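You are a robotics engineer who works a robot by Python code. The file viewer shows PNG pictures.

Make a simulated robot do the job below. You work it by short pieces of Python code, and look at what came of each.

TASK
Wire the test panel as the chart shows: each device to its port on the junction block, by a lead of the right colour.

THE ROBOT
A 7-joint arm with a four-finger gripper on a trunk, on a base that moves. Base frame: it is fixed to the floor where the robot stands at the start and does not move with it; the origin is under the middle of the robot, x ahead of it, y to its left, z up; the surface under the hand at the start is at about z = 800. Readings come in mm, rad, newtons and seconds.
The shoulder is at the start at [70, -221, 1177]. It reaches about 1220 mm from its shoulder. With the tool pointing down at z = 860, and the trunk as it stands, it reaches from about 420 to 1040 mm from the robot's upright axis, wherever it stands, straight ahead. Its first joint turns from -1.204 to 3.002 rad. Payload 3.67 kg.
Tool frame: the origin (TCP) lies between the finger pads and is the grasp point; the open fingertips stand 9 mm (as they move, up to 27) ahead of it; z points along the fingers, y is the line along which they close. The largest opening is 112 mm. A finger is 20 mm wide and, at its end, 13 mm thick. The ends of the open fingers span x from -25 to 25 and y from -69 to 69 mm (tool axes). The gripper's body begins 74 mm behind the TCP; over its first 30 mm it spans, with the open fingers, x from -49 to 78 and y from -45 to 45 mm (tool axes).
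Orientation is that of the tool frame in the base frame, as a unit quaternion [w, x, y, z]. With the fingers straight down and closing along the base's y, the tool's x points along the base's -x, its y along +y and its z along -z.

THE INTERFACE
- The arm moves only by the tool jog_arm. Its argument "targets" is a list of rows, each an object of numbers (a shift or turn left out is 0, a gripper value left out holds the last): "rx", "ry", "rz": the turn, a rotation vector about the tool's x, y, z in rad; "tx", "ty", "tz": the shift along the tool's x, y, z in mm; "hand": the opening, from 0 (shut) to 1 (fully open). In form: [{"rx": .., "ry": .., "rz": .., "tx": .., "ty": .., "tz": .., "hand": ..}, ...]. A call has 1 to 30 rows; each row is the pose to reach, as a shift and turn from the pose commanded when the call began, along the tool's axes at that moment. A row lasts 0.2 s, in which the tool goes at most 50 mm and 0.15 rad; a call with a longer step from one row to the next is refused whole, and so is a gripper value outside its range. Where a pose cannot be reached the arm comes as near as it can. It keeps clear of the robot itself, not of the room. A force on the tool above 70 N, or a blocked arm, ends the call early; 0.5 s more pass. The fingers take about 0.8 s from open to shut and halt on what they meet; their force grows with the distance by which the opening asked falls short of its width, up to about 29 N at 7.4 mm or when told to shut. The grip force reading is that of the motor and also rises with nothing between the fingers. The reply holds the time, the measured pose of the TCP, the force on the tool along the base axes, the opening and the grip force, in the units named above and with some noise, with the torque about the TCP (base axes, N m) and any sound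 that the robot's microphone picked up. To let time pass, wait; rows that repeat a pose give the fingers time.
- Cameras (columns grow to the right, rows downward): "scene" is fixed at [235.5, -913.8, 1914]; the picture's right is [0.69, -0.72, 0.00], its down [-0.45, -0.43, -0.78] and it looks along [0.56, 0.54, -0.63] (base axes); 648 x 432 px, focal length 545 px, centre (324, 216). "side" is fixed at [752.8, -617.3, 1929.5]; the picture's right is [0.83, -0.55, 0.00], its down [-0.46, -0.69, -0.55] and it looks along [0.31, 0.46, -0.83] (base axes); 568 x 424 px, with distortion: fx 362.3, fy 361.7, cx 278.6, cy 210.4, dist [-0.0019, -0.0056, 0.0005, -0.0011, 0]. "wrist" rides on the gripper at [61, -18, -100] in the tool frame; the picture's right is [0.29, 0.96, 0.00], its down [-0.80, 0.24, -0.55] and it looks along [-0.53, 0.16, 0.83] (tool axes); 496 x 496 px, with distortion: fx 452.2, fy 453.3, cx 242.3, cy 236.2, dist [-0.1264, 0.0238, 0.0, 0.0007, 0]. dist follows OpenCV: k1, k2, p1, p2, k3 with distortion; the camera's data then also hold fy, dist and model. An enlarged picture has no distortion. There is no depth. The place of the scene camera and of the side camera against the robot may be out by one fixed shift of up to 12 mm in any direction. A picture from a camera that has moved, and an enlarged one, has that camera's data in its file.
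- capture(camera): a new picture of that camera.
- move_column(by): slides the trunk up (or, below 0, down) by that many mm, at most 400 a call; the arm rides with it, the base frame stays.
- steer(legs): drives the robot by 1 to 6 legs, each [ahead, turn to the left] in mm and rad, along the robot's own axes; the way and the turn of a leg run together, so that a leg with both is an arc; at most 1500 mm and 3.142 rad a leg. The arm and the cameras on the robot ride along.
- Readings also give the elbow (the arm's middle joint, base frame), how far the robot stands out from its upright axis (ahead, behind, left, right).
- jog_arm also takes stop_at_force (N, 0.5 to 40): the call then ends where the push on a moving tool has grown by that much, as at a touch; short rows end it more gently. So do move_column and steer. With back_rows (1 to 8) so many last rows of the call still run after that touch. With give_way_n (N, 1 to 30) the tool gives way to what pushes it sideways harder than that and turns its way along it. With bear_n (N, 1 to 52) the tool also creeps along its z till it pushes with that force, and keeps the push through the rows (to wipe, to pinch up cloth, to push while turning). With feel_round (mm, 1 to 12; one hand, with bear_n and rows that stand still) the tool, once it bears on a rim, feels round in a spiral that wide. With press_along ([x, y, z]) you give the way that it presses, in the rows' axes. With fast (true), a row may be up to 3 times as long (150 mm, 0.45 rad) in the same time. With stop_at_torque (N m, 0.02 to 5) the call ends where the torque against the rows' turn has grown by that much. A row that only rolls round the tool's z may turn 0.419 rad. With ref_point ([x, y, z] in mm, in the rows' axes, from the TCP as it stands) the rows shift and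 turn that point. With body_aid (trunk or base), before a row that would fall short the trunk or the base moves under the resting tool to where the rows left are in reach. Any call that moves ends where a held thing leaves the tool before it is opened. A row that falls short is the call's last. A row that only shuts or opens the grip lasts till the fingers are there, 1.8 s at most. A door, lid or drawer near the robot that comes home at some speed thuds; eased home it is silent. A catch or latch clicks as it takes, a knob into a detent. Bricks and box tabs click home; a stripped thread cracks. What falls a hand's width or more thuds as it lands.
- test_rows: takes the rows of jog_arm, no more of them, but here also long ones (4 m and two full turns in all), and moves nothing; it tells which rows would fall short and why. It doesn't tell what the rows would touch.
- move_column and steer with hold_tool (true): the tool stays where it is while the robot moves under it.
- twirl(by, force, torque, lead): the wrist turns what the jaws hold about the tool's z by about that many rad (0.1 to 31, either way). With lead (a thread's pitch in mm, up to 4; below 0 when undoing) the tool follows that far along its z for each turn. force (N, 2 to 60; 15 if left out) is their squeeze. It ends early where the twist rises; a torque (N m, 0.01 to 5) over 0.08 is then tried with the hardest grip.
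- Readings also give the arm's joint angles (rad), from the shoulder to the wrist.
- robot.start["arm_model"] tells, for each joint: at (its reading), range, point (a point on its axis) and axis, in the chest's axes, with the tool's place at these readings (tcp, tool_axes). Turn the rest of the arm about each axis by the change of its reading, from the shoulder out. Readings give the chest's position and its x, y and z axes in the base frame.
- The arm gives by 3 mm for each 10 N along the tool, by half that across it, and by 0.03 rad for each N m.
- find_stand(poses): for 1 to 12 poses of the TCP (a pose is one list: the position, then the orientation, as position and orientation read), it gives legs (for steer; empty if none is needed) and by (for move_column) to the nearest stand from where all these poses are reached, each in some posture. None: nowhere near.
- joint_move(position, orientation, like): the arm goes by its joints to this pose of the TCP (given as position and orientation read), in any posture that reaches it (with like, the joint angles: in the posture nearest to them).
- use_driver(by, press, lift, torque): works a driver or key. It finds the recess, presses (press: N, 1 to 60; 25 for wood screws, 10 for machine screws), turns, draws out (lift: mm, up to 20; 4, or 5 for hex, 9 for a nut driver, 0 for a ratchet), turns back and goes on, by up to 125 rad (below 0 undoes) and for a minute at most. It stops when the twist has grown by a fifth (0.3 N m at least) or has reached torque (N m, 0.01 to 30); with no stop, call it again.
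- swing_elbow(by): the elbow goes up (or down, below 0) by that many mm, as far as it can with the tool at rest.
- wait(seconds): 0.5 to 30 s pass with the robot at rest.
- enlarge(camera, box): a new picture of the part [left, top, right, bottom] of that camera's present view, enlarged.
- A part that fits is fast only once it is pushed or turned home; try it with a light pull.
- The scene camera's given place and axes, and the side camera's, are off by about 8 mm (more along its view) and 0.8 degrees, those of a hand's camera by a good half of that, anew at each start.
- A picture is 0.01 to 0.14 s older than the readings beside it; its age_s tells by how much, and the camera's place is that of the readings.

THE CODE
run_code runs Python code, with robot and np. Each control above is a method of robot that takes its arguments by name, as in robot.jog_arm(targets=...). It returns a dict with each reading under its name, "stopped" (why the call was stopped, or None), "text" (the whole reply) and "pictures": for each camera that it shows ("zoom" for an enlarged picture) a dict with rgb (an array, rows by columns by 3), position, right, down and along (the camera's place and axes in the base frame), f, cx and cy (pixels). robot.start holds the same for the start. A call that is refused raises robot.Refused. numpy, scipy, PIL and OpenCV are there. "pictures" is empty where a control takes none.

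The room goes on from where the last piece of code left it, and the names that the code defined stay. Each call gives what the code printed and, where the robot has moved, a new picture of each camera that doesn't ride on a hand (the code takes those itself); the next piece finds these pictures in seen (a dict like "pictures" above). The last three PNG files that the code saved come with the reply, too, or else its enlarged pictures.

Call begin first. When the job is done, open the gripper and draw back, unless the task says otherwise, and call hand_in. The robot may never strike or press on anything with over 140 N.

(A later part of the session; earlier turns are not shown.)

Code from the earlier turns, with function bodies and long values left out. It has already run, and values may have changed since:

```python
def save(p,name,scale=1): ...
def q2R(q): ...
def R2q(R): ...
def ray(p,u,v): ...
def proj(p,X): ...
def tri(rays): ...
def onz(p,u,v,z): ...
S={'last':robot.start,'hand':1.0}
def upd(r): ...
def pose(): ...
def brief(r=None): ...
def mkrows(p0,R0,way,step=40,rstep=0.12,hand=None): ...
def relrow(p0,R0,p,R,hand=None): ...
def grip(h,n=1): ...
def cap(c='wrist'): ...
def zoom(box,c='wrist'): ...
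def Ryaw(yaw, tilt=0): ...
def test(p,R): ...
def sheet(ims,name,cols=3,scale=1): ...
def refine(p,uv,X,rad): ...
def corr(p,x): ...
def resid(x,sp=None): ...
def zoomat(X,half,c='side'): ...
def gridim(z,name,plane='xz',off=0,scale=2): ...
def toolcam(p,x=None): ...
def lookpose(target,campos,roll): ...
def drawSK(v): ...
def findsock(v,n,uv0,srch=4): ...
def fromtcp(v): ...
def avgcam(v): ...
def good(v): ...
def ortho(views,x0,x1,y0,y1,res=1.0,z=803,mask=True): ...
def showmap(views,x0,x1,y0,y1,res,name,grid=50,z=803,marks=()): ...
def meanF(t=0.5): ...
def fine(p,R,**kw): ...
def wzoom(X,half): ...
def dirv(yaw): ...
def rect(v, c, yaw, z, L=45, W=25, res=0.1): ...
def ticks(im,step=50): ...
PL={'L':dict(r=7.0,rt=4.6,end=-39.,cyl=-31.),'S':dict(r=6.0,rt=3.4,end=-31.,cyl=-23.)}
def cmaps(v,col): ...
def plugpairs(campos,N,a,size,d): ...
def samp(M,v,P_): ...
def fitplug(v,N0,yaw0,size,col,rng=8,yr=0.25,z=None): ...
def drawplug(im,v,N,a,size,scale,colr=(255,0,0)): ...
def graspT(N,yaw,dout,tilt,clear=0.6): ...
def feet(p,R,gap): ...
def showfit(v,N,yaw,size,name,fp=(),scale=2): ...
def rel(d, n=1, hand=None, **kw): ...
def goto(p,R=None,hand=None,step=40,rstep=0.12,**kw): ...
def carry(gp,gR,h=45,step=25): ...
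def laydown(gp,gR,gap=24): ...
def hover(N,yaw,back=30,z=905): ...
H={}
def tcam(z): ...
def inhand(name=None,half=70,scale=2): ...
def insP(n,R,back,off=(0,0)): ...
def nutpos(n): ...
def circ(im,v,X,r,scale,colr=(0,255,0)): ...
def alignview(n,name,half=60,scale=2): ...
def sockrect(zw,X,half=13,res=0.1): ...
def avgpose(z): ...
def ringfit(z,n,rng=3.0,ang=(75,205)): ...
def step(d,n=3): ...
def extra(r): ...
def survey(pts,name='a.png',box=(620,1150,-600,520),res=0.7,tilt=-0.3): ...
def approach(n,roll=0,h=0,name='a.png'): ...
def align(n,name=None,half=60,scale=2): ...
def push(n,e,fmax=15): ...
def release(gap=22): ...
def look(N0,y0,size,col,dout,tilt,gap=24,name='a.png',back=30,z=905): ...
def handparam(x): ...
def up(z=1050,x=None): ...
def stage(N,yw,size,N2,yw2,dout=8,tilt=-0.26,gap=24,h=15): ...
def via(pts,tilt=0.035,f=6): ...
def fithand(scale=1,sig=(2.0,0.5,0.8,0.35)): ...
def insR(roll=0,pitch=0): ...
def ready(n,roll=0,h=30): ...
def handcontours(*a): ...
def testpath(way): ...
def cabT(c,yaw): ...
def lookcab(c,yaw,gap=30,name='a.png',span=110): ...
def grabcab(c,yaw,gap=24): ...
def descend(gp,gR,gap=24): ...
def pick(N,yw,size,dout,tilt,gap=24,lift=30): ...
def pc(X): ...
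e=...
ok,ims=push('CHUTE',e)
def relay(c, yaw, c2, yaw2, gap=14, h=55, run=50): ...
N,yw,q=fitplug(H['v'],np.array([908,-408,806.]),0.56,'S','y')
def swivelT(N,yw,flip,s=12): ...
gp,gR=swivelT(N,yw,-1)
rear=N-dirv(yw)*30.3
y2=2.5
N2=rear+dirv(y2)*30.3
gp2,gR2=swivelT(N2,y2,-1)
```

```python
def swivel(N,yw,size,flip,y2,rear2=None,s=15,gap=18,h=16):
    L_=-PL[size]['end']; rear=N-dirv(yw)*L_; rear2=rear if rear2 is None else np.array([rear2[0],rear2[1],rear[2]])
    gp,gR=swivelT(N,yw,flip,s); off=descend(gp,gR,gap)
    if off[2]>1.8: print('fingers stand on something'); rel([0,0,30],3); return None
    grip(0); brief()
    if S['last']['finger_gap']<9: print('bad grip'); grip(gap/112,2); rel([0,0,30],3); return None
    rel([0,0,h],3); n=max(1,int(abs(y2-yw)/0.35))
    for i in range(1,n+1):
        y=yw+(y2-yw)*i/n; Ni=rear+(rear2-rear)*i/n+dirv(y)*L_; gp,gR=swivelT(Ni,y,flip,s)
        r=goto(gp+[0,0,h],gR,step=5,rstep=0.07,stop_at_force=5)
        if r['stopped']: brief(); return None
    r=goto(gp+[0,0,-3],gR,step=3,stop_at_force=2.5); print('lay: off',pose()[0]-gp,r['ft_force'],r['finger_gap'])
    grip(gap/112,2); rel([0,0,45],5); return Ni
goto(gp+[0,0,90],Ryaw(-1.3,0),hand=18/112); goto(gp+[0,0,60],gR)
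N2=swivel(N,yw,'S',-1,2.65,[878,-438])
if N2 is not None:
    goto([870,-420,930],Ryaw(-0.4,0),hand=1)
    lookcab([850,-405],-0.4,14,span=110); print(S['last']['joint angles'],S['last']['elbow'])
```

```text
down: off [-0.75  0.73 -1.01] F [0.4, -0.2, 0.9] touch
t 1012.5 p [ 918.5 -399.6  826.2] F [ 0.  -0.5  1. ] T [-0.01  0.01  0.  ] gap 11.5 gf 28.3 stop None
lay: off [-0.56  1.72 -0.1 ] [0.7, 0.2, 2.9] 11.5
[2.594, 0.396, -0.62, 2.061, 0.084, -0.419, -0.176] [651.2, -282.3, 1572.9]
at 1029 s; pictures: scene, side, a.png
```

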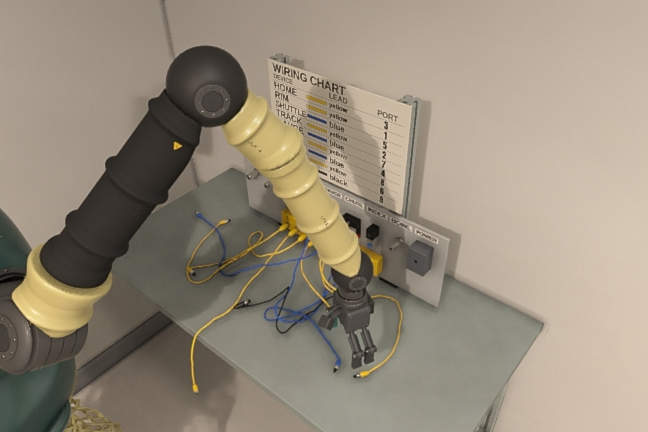

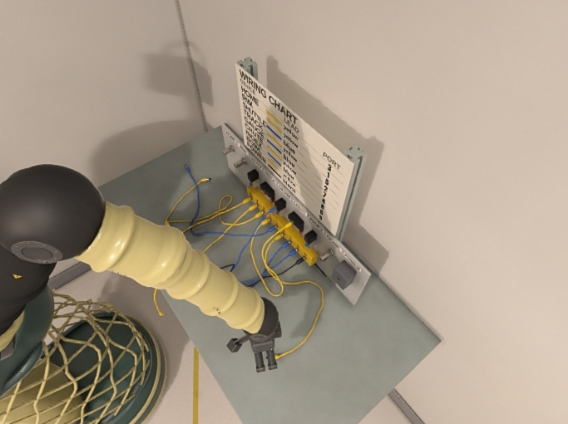

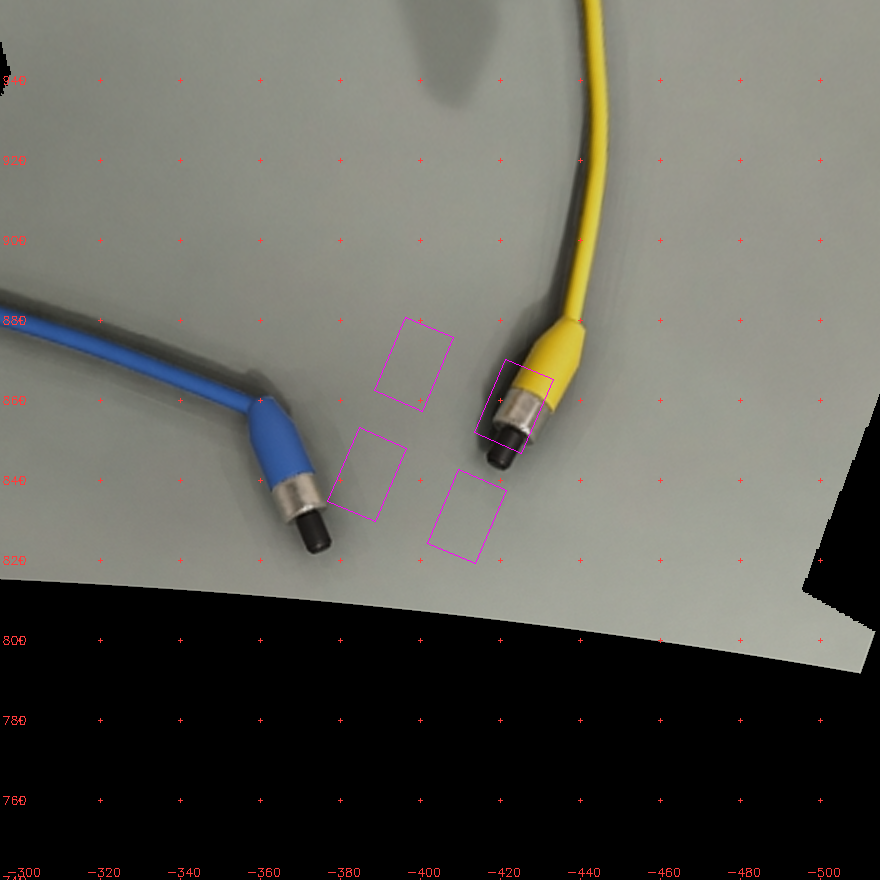

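```python
v=H['v']
NY,ywY,q=fitplug(v,np.array([853,-423,806.]),2.65,'S','y'); print(NY,ywY,q)
NB,ywB,q=fitplug(v,np.array([832,-371,806.]),-2.8,'S','b'); print(NB,ywB,q)
N2B=swivel(NB,ywB,'S',1,-2.1,s=10,gap=20,h=6)
goto([860,-420,1000],Ryaw(1.1,0),hand=70/112); print(S['last']['joint angles'],S['last']['elbow'])
gp,gR=graspT(NY,ywY,10,0.02)
print(testpath([([880,-440,960],Ryaw(1.9,0)),([885,-440,905],gR),(gp,gR)]))
```

```text
[ 850.5  -422.46  806.2 ] 2.6409047208798655 0.7035830340209384
[ 830.14 -372.26  806.2 ] -2.7442259742574526 0.8590174893658171
down: off [-0.33  0.31 -0.35] F [-0.1, 0.1, 2.2] touch
t 1034.6 p [ 821.9 -375.1  826.8] F [ 0.4 -0.3  0.8] T [0.   0.   0.05] gap 11.5 gf 29.4 stop None
lay: off [-0.54 -0.28 -1.  ] [-0.1, 0.5, -0.2] 11.5
[2.868, 0.574, -0.538, 2.016, -0.562, -0.642, -1.124] [547.8, -386.8, 1586.3]
every row is in reach
at 1043 s; pictures: scene, side
```

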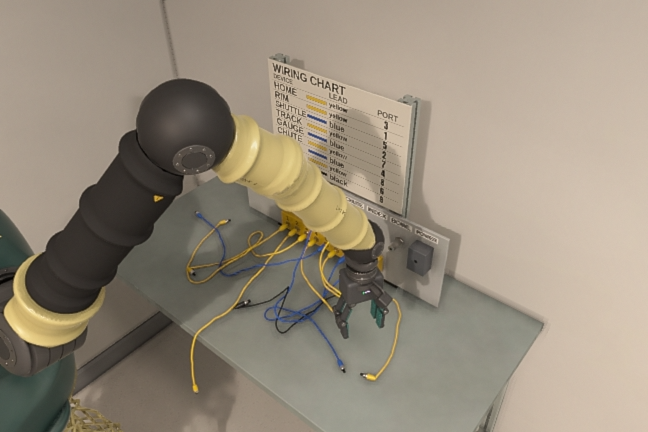

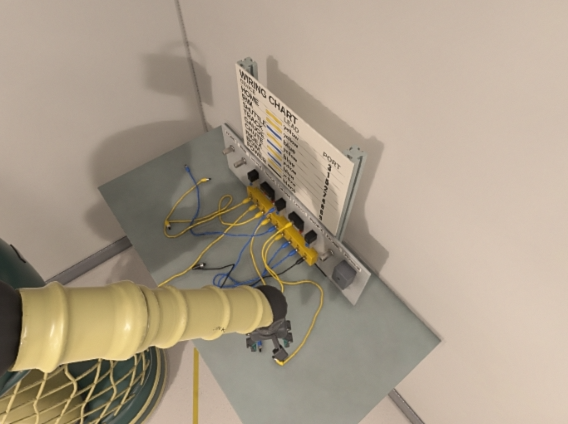

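```python
goto([880,-440,960],Ryaw(1.9,0))
v=hover(np.array([858,-428,806.]),2.3,45)
N,yw,q=fitplug(v,np.array([858,-428,806.]),2.3,'S','y',rng=16,yr=0.5); print(N,yw,q,S['last']['joint angles'],S['last']['elbow'])
showfit(v,N,yw,'S','a.png',feet(*graspT(N,yw,10,0.02),36));
```

```text
[ 864.9  -432.96  806.2 ] 1.9486200941770806 0.7035054972824527 [2.8, 0.855, -0.447, 1.888, -0.897, -0.689, -2.128] [563.6, -490.9, 1482.7]
at 1047 s; pictures: scene, side, a.png
```

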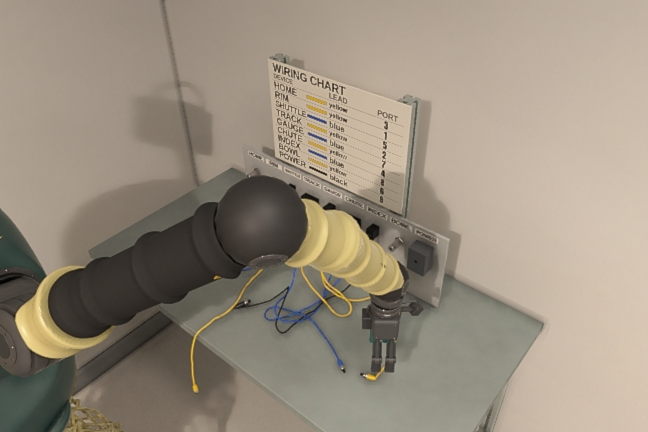

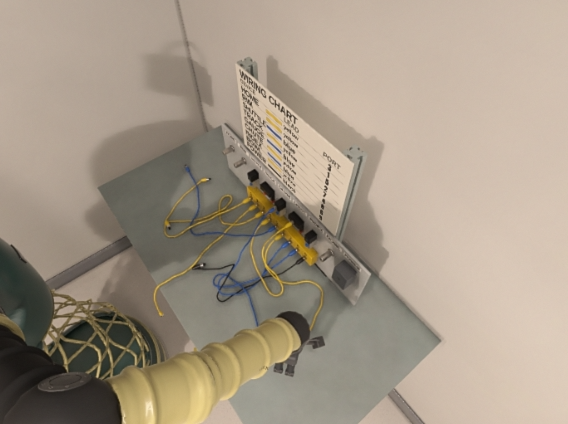

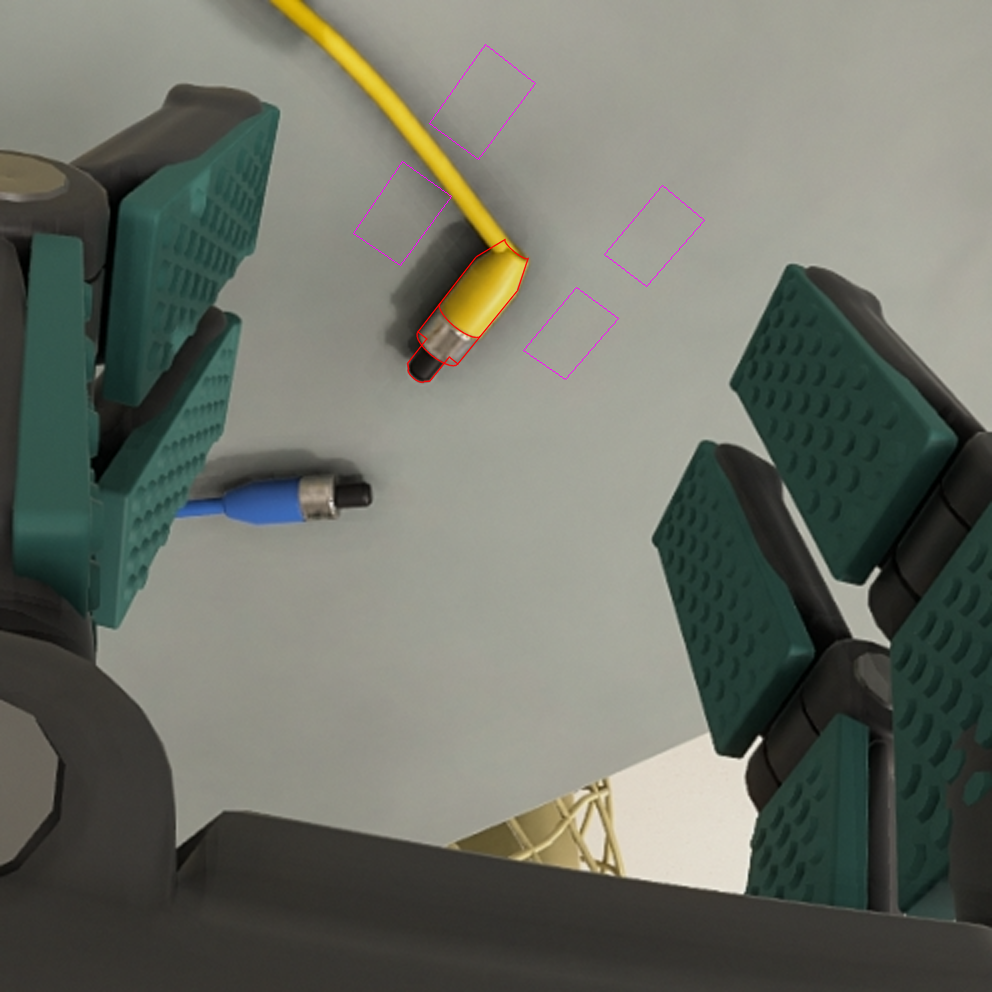

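```python
e=None
if pick(N,yw,'S',9.5,0.02,gap=19,lift=50):
    save(cap(),'b.png',1.5)
    if via([([870,-450,980],1.2),([950,-340,1010],0.2)],tilt=0.02): e=ready('BOWL',0,0)
print(S['last']['elbow'])
```

```text
down: off [-0.07  0.1  -0.54] F [-0.2, 0.4, 1.9] touch
t 1051.9 p [ 877.5 -465.1  828.1] F [ 0.5 -0.3 -1. ] T [-0.03  0.05  0.03] gap 11.6 gf 28.9 stop None
t 1053.5 p [ 878.4 -465.3  878.4] F [ 0.6 -0.1 -1.3] T [-0.05 -0.03 -0.05] gap 11.6 gf 28.6 stop None
t 1064.3 p [ 950.7 -339.4 1009.9] F [-0.3  0.2 -0.4] T [-0.04  0.02 -0.02] gap 11.6 gf 28.5 stop None
F [-0.35 -0.29 -0.19] [-13.48   0.73   0.86] [2.431, 0.267, -0.414, 1.634, 0.117, -0.747, -0.405]
in hand [-2.46 -0.37  0.03  0.  ] [-32.03  -0.38  21.94] [-99.98  -0.1    2.01] -2.55
socket vs model [0.   0.21 1.33] nose->socket [8.16 0.07 0.86] q 2.07
[712.5, -194.2, 1538.9]
at 1072 s; pictures: scene, side, b.png, a.png
```

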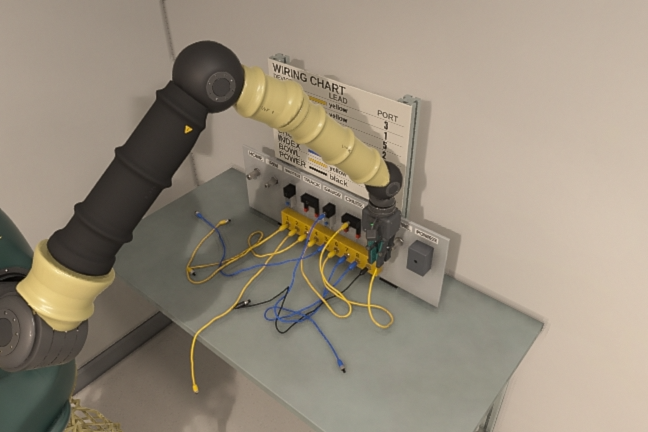

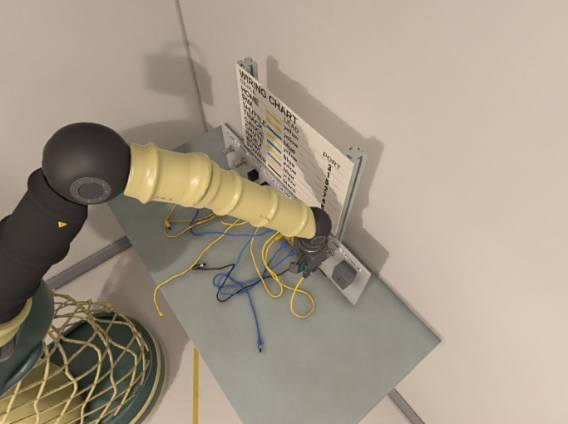

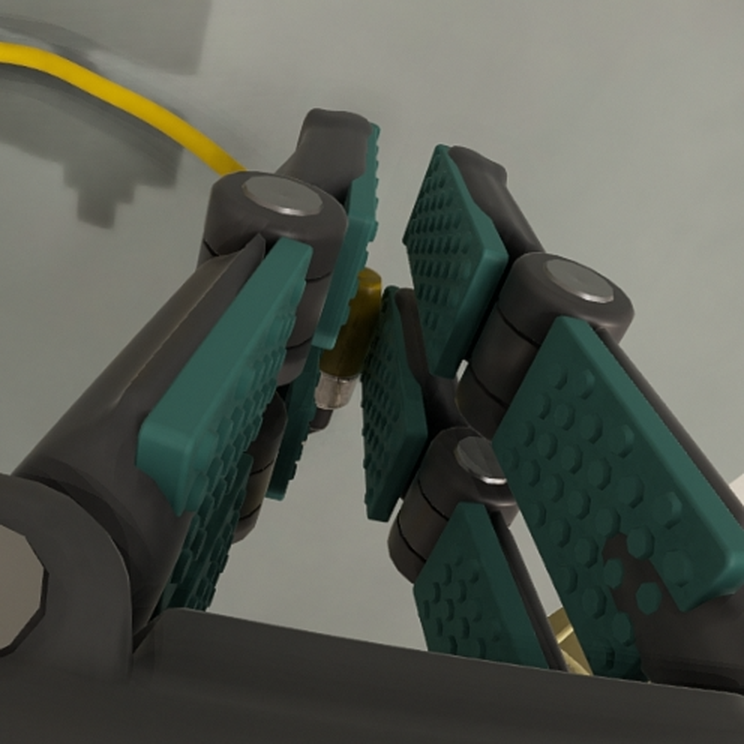

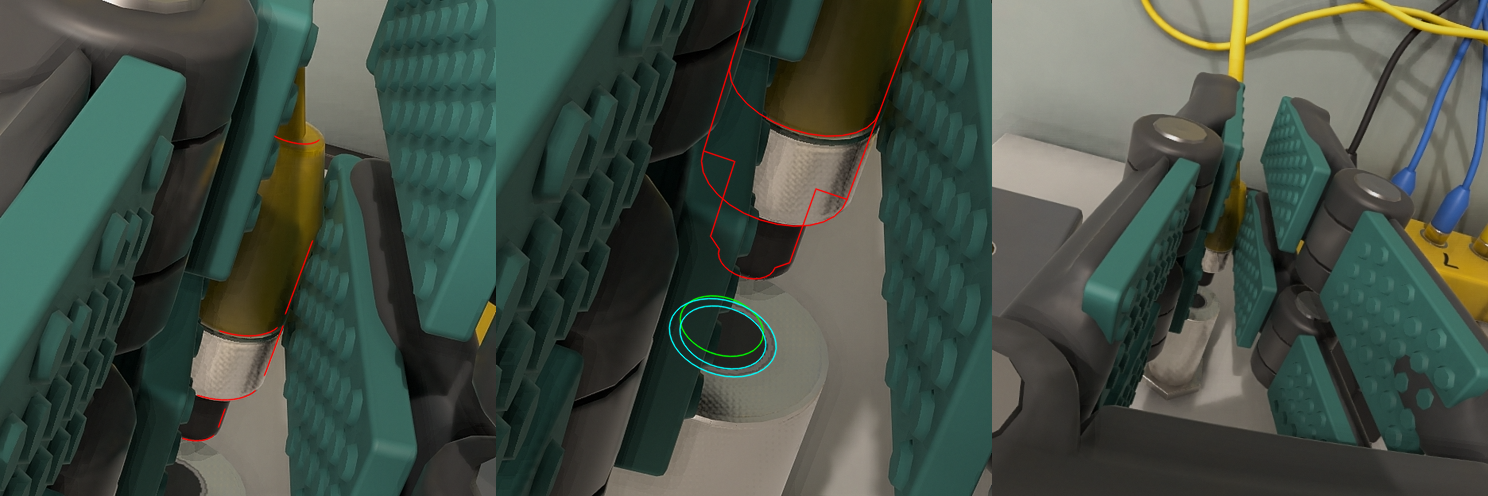

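```python
ok,ims=push('BOWL',e); sheet(ims,'b.png',3)
if ok:
    release(20); goto([900,-360,1070],Ryaw(-0.8,0),step=20,hand=70/112)
    goto([865,-350,990],Ryaw(-2.1,0))
    N,yw=look(N2B,-2.1,'S','b',10,0.02,gap=24,back=45); print(S['last']['elbow'])
```

```text
socket vs model [0.   0.8  1.41] nose->socket [ 4.44  1.13 -0.27] q 2.24
-9.3:-0/0/-0 | -8.5:-0/0/-0 | -7.7:-1/-0/-1 | -7.5:-3/-1/1 | -5.9:-5/-1/1 | -4.9:-6/-1/2 | -4.5:-8/-1/2 | -3.0:-11/-1/0 | -1.8:-10/-2/-0 | 1.8:-10/-1/-1 snap | 1.8:-13/-0/-1
pull 1.8:-9/-0/-1 | 1.8:-3/-2/-1 | 1.8:2/-3/-1 | 1.8:4/-2/-1
held True [-2.98  0.57 -0.47]
t 1088.9 p [1031.6 -314.7 1055.7] F [0.2 0.  0.4] T [-0.02  0.07 -0.05] gap 20.0 gf 0.2 stop None
plug [ 842.46 -385.98  806.2 ] -2.027 q 0.81 [2.328, 0.068, -0.716, 2.079, 0.965, -0.572, 0.866]
[738.7, -96.4, 1519.6]
at 1096 s; pictures: scene, side, b.png, a.png
```

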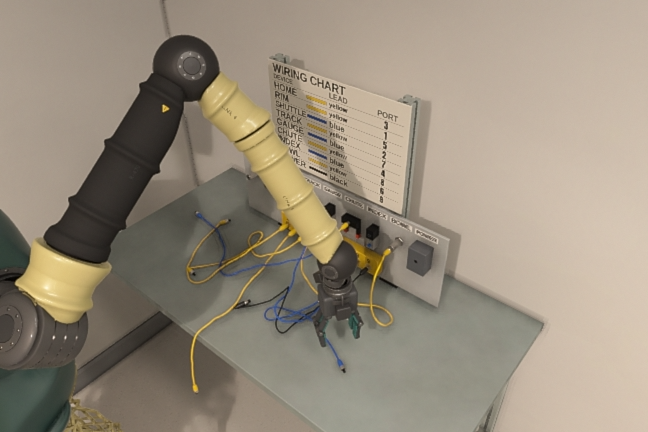

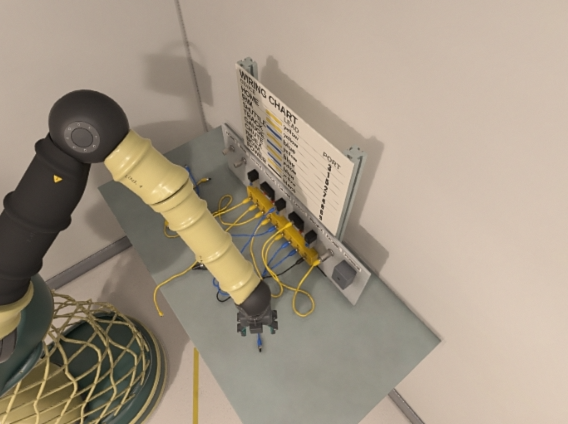

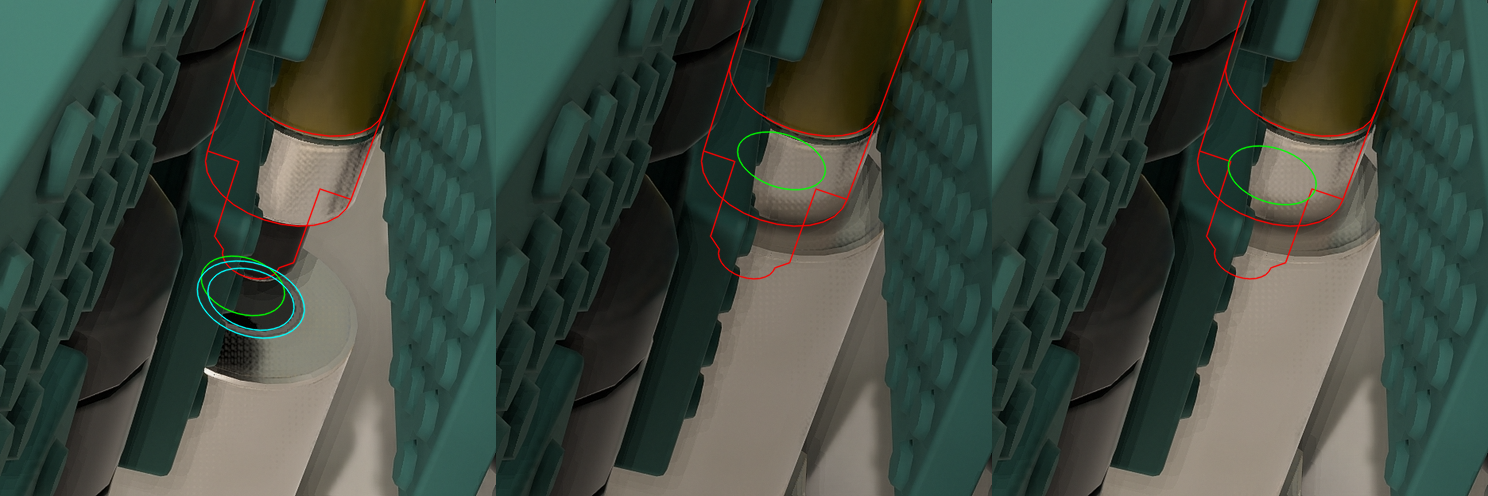

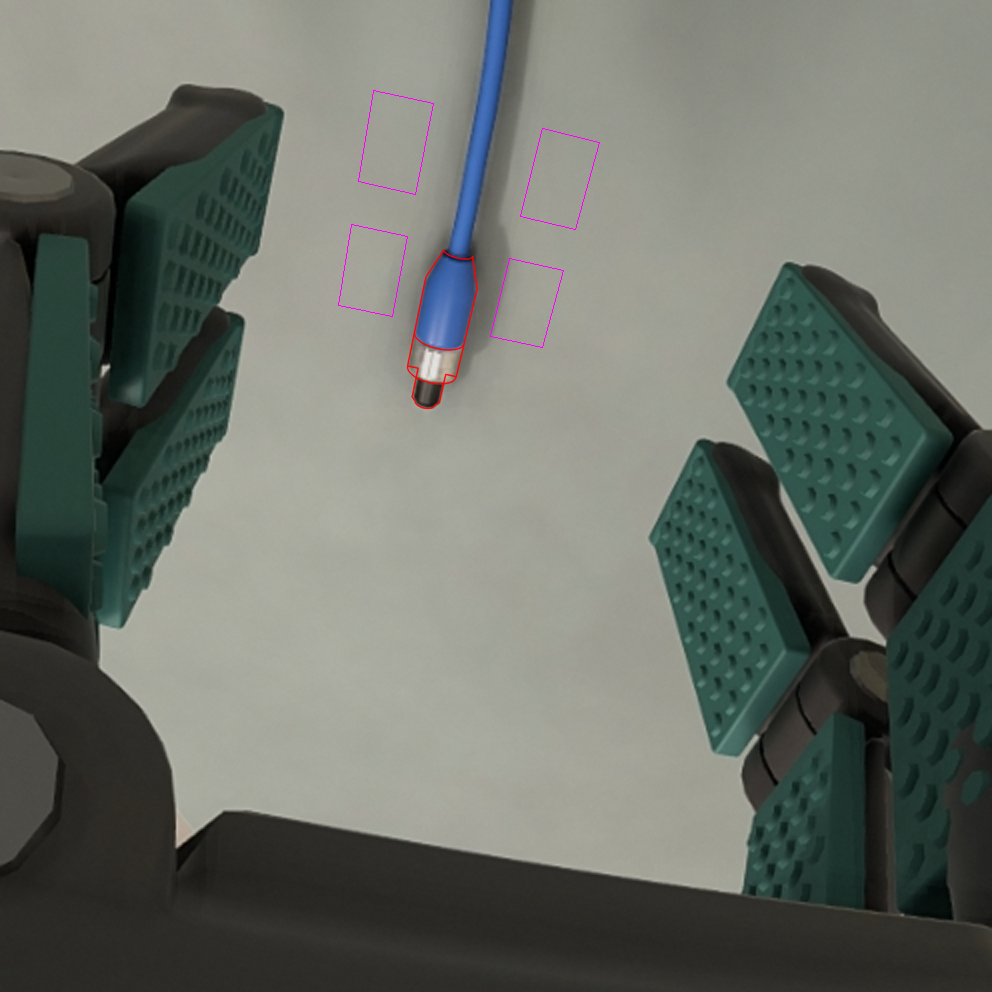

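```python
e=None
if pick(N,yw,'S',10,0.02,gap=24,lift=50):
    if via([([870,-330,990],-1.2),([950,-250,1020],0.0)],tilt=0.02): e=ready('INDEX',0,0)
print(S['last']['elbow'])
```

```text
down: off [-0.03 -0.22 -0.23] F [0.6, -0.5, 1.1] touch
t 1100.8 p [ 857.9 -353.7  828. ] F [0.2 0.5 0. ] T [-0.02 -0.01  0.  ] gap 11.6 gf 28.9 stop None
t 1102.4 p [ 857.8 -353.9  877.8] F [-0.6  0.2 -0.6] T [ 0.   -0.03  0.02] gap 11.6 gf 28.9 stop None
t 1113.0 p [ 950.3 -249.4 1022.3] F [-0.7  0.6  0.7] T [ 0.01 -0.04 -0.01] gap 11.6 gf 29.3 stop None
F [ 0.03  0.12 -0.31] [-16.85  -1.59  -0.39] [2.423, 0.169, -0.367, 1.676, 0.185, -0.724, -0.36]
in hand [ 0.36 -0.33 -0.14 -0.01] [-35.25  -0.27  22.  ] [-99.98   0.39   1.98] -2.46
socket vs model [-0.    0.32 -0.41] nose->socket [8.01 1.66 0.53] q 2.58
[716.3, -142.8, 1544.6]
at 1120 s; pictures: scene, side, a.png
```

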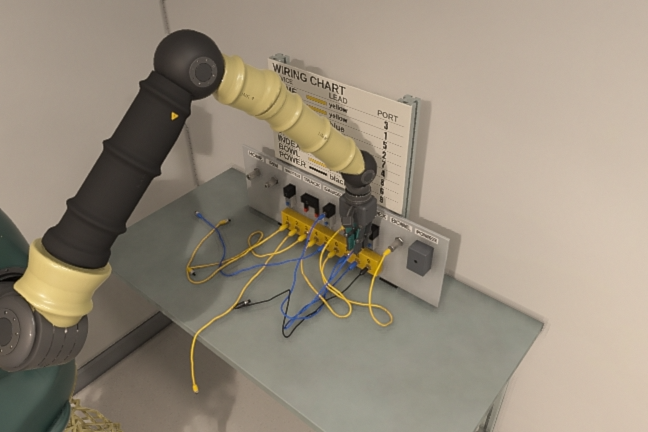

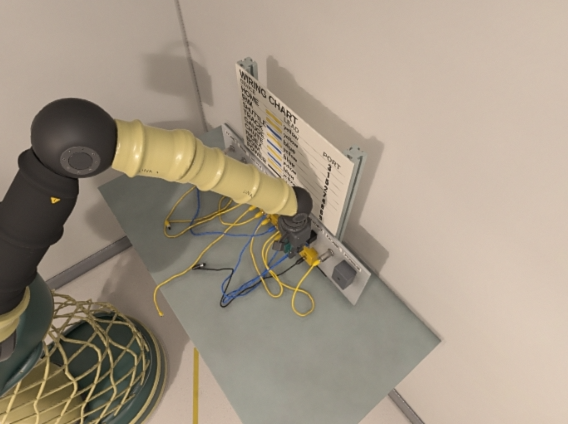

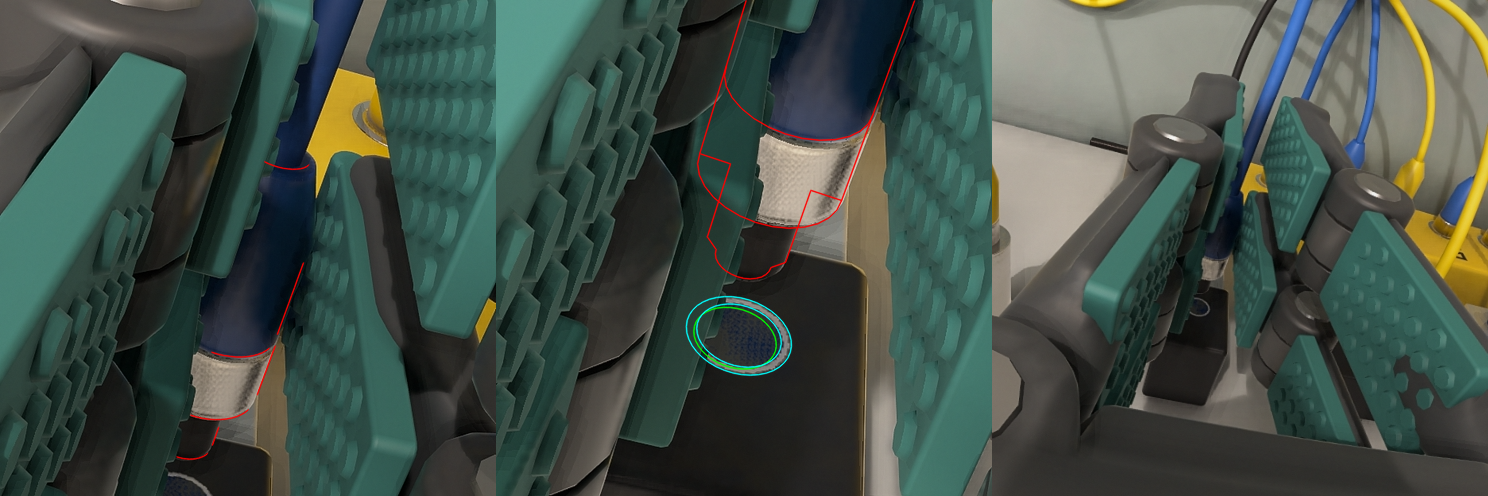

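```python
ok,ims=push('INDEX',e); sheet(ims,'b.png',3)
if ok:
    release(20); goto([900,-200,1100],Ryaw(0,0),step=20)
    TV=survey([[770,-120,1080]],box=(640,1080,-380,120),res=0.4,tilt=-0.3,name='a.png'); print(S['last']['joint angles'],S['last']['elbow'])
    goto([780,120,1120],Ryaw(0,0))
    save(zoomat([880,-150,820],48,'scene'),'c.png',2)
```

```text
socket vs model [-0.    0.15 -0.51] nose->socket [ 3.16  0.16 -0.04] q 2.65
-9.6:-0/0/-0 | -8.7:-1/-1/0 | -6.9:-3/-1/1 | -6.5:-5/-2/1 | -5.4:-7/-3/1 | -4.6:-9/-1/-0 | -2.8:-11/-1/-1 | -1.6:-10/0/-1 | 0.2:-9/-1/-1 snap | 0.6:-12/-1/-1
pull 0.6:-7/-1/0 | 0.5:-3/-1/-1 | 0.6:2/-2/-1 | 0.6:5/-2/-1
held True [ 1.56 -0.95 -1.08]
t 1136.5 p [1032.5 -240.6 1053.9] F [ 0.3 -0.3 -0.6] T [ 0.01 -0.02 -0.02] gap 20.4 gf 0.1 stop None
[2.782, -0.117, -0.342, 2.229, 0.311, -0.935, -0.127] [538.8, -30.7, 1656.0]
at 1143 s; pictures: scene, side, b.png, a.png, c.png
```

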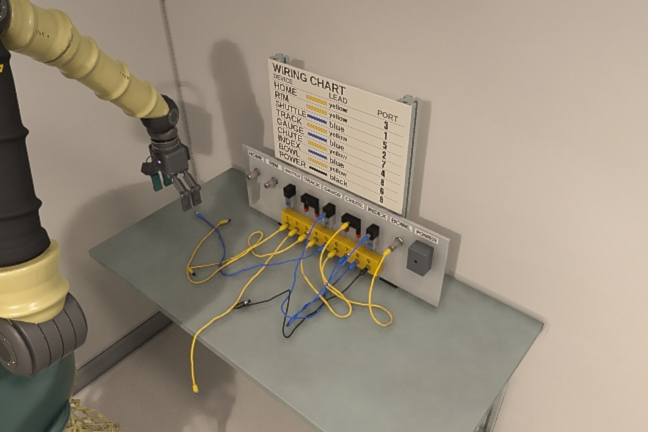

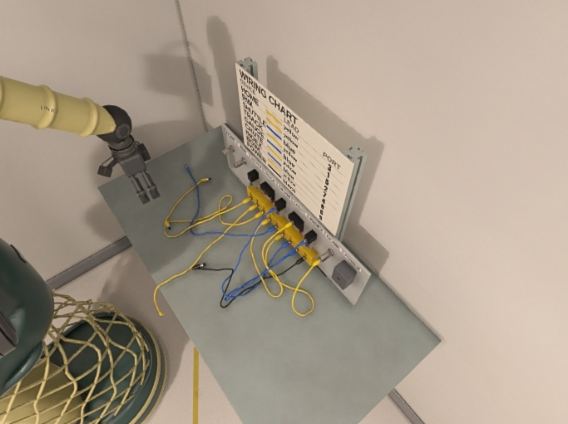

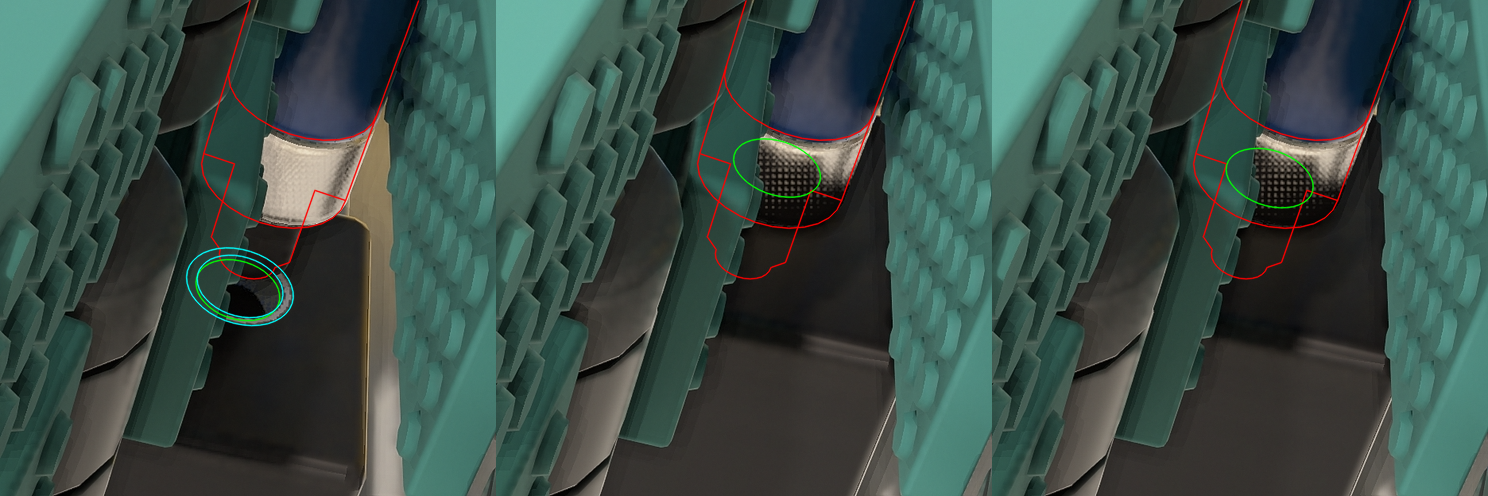

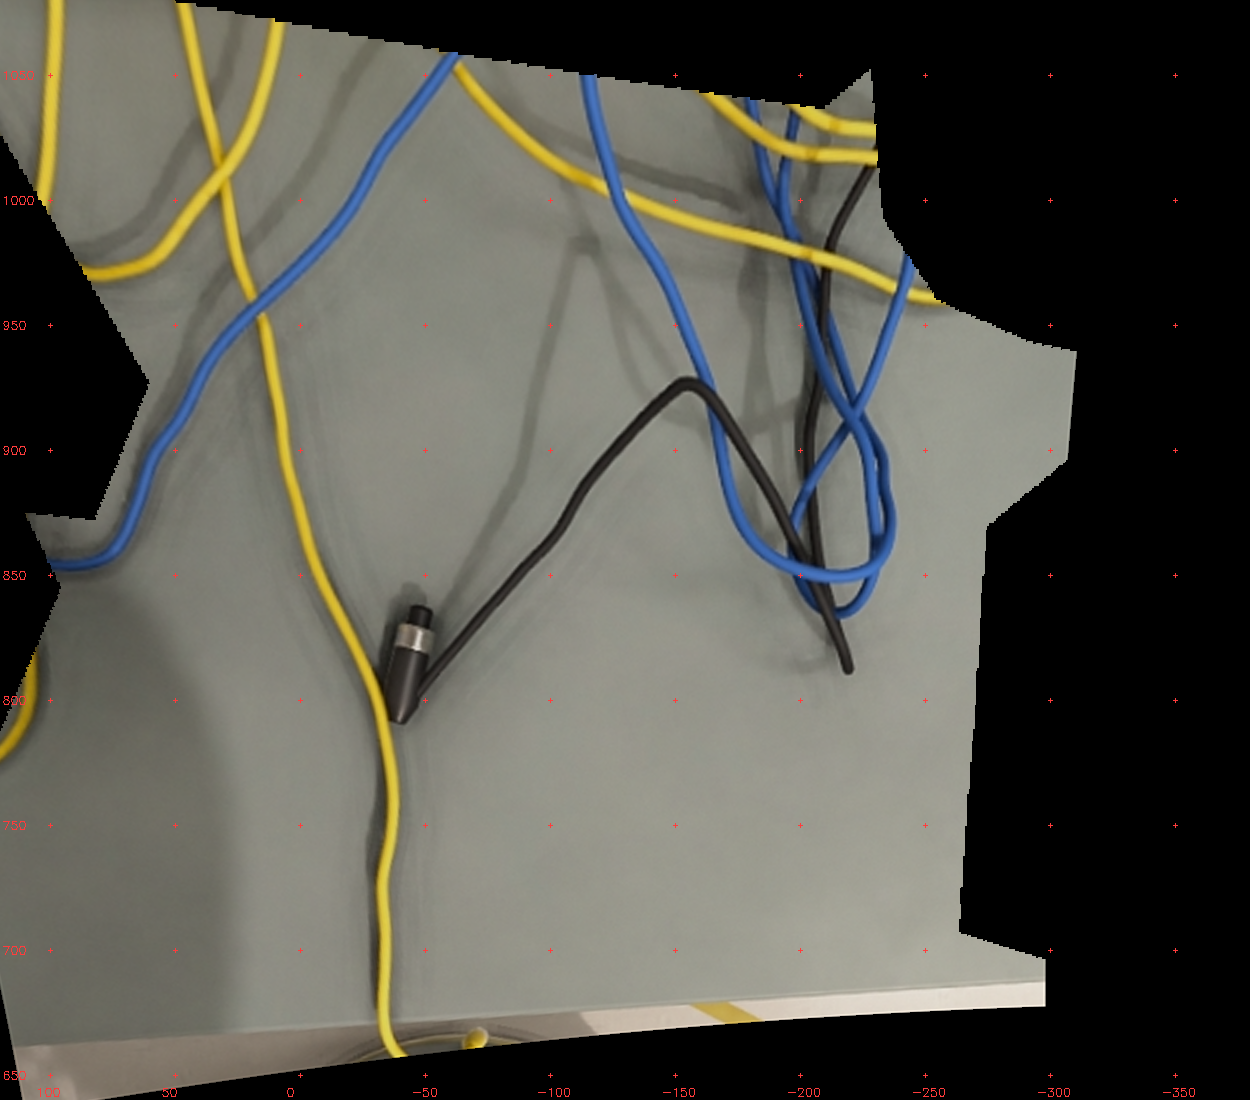

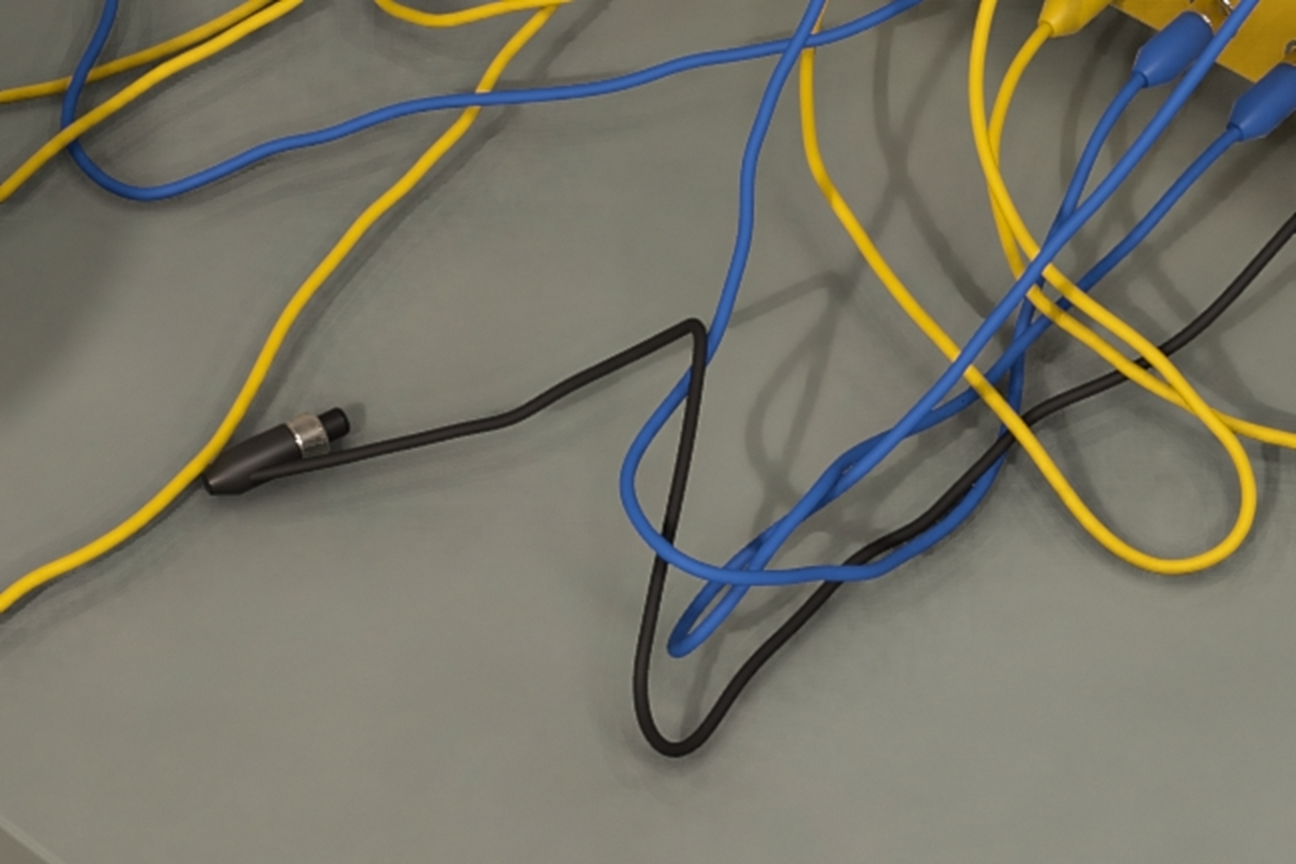

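```python
goto([800,-40,1000],Ryaw(-0.15,0))
v=lookcab([810,-46],-0.15,14,span=90,name=None)
N,yw,q=fitplug(v,np.array([829,-47,807.]),-0.17,'L','k'); print(N,yw,q)
showfit(v,N,yw,'L','a.png',feet(*swivelT(N,yw,0,18),19));
```

```text
[826.71 -48.65 807.2 ] -0.21420458685217 0.5116647860993286
at 1146 s; pictures: scene, side, a.png
```

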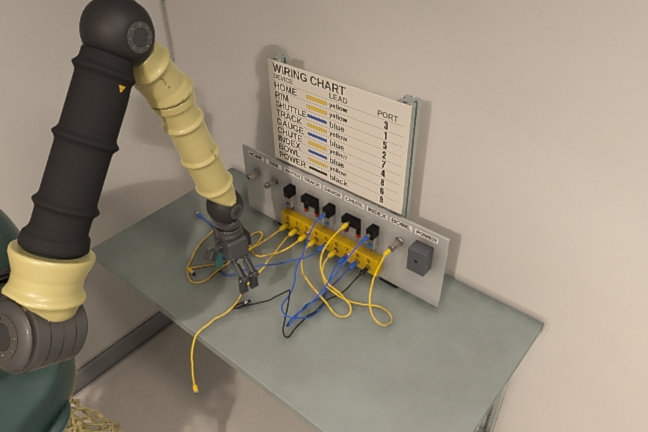

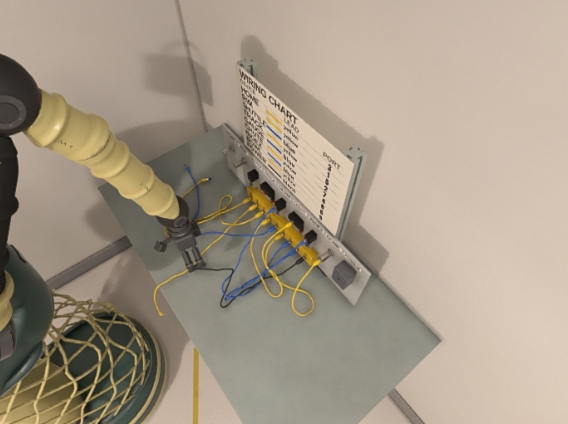

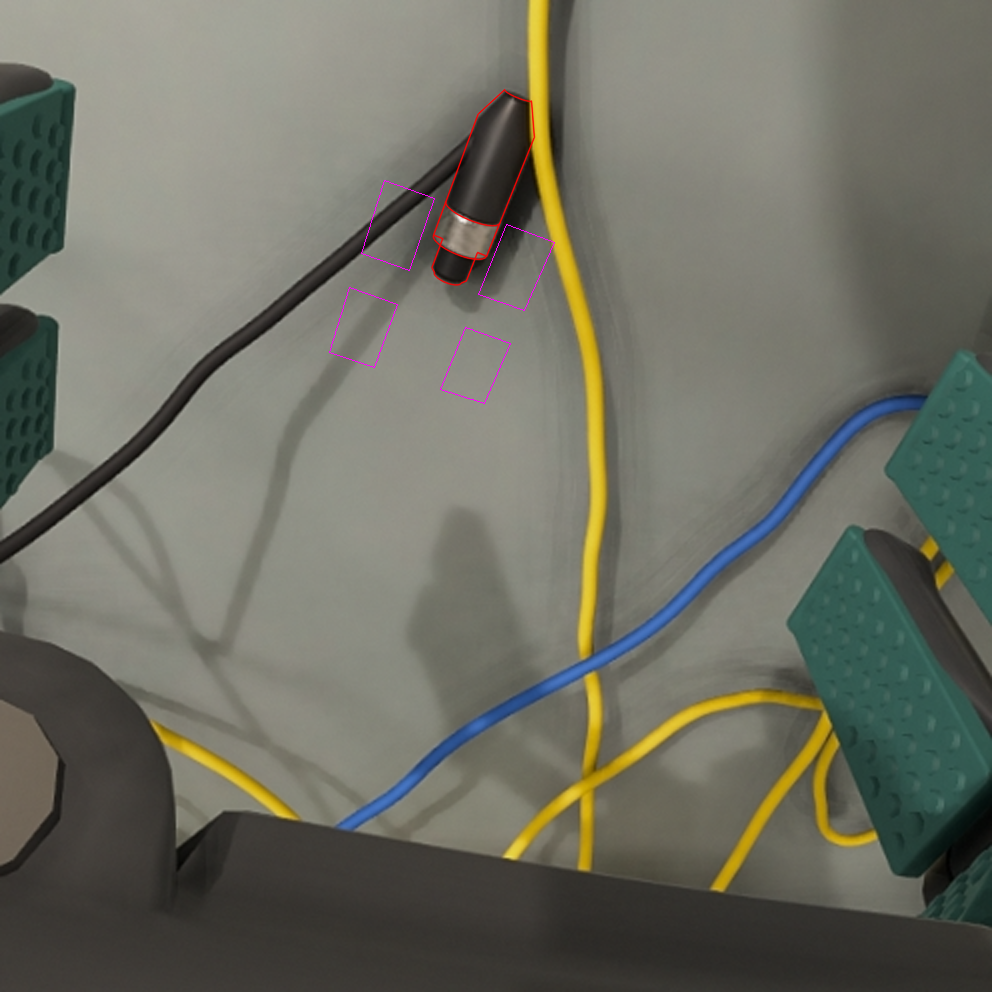

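```python
gp,gR=swivelT(N+dirv(yw+np.pi/2)*0.7,yw,0,33); off=descend(gp,gR,19); a=cap()
if off[2]<1.8:
    rel([0,0,2.0]); r=rel(-dirv(yw)*17,7,stop_at_force=3); brief()
sheet([a,cap()],'a.png',2,1.6)
```

```text
down: off [ 0.69 -1.33 -0.86] F [0.2, 1.0, 1.2] touch
t 1153.3 p [842.5 -52.  829.8] F [-0.1 -0.1  0. ] T [-0.02  0.04 -0.01] gap 19.1 gf 0.0 stop None
at 1153 s; pictures: scene, side, a.png
```

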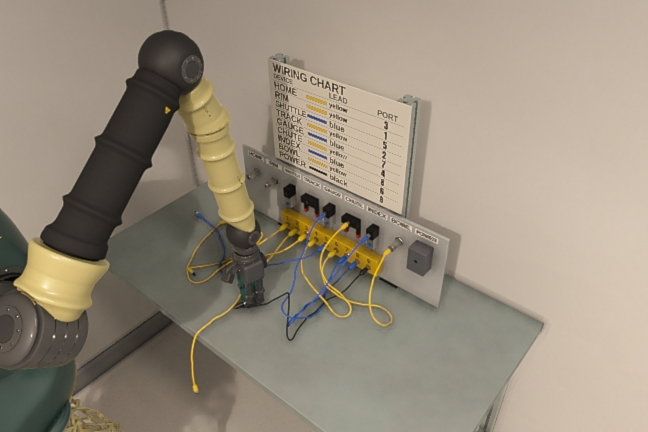

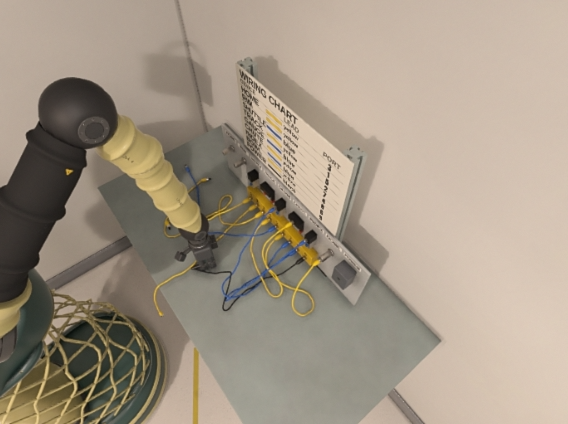

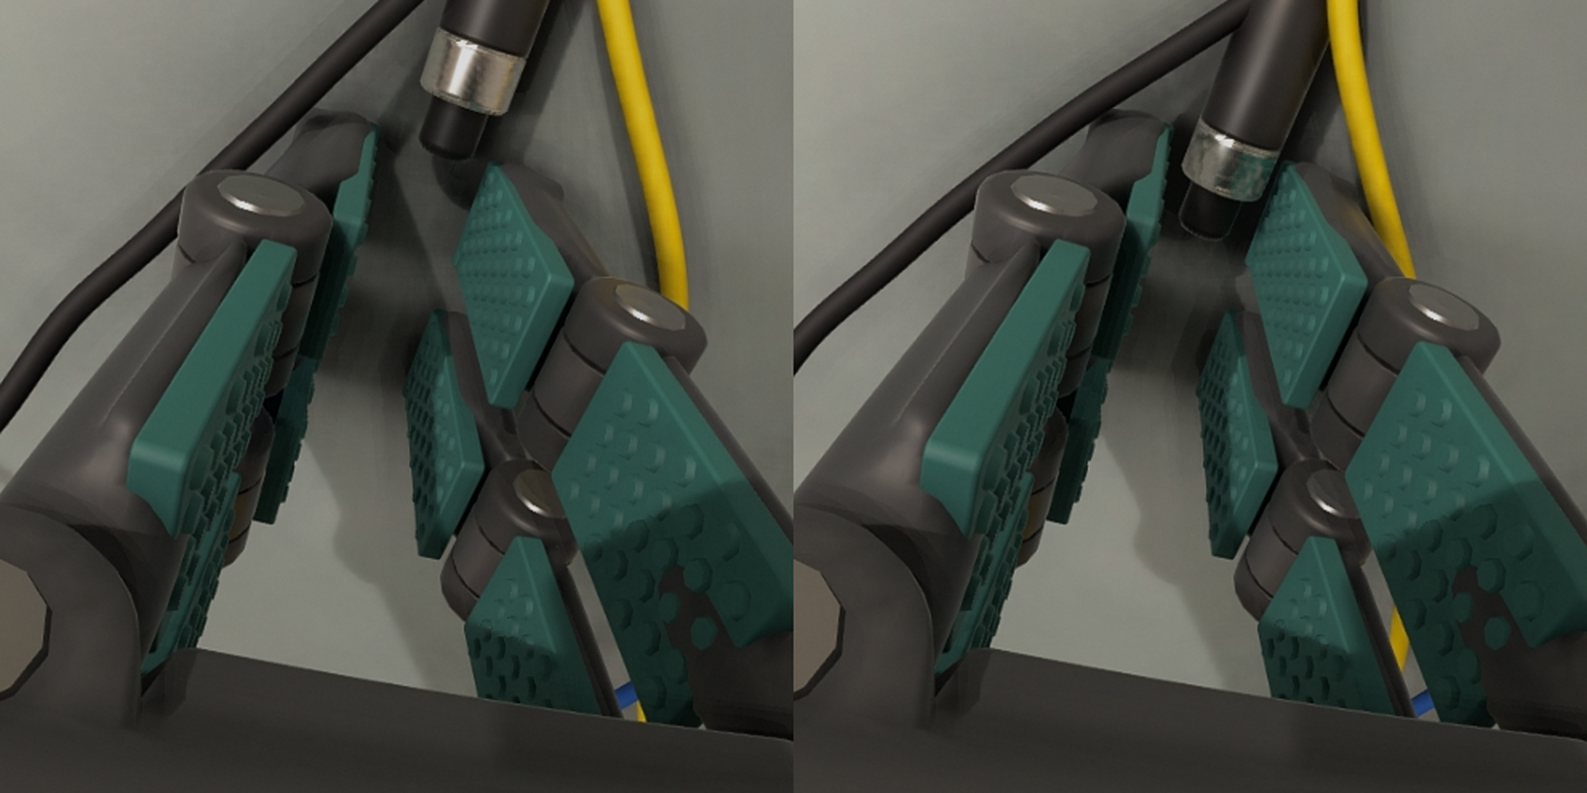

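```python
r=rel(-dirv(yw)*6,3,stop_at_force=3); rel([0,0,-1.0]); a=cap()
grip(0); brief(); b=cap()
r=rel([0,0,60],10,stop_at_force=4); brief(); c_=cap()
sheet([a,b,c_],'a.png',3)
if not r['stopped']:
    via([([830,-120,980],-0.5),([800,-260,980],-1.1)],tilt=0,f=4); save(cap(),'b.png',1.5)
```

```text
t 1155.4 p [837.5 -50.9 828.5] F [-0.3  0.3  0.5] T [-0.02  0.02  0.02] gap 13.9 gf 29.5 stop None
t 1158.4 p [838.3 -50.5 888.9] F [-0.1  0.3 -0.2] T [-0.02 -0.01  0.02] gap 13.9 gf 28.7 stop None
t 1170.3 p [ 799.9 -259.6  980.4] F [ 0.  -0.8 -0.5] T [-0.01  0.   -0.02] gap 13.9 gf 28.5 stop None
at 1170 s; pictures: scene, side, a.png, b.png
```

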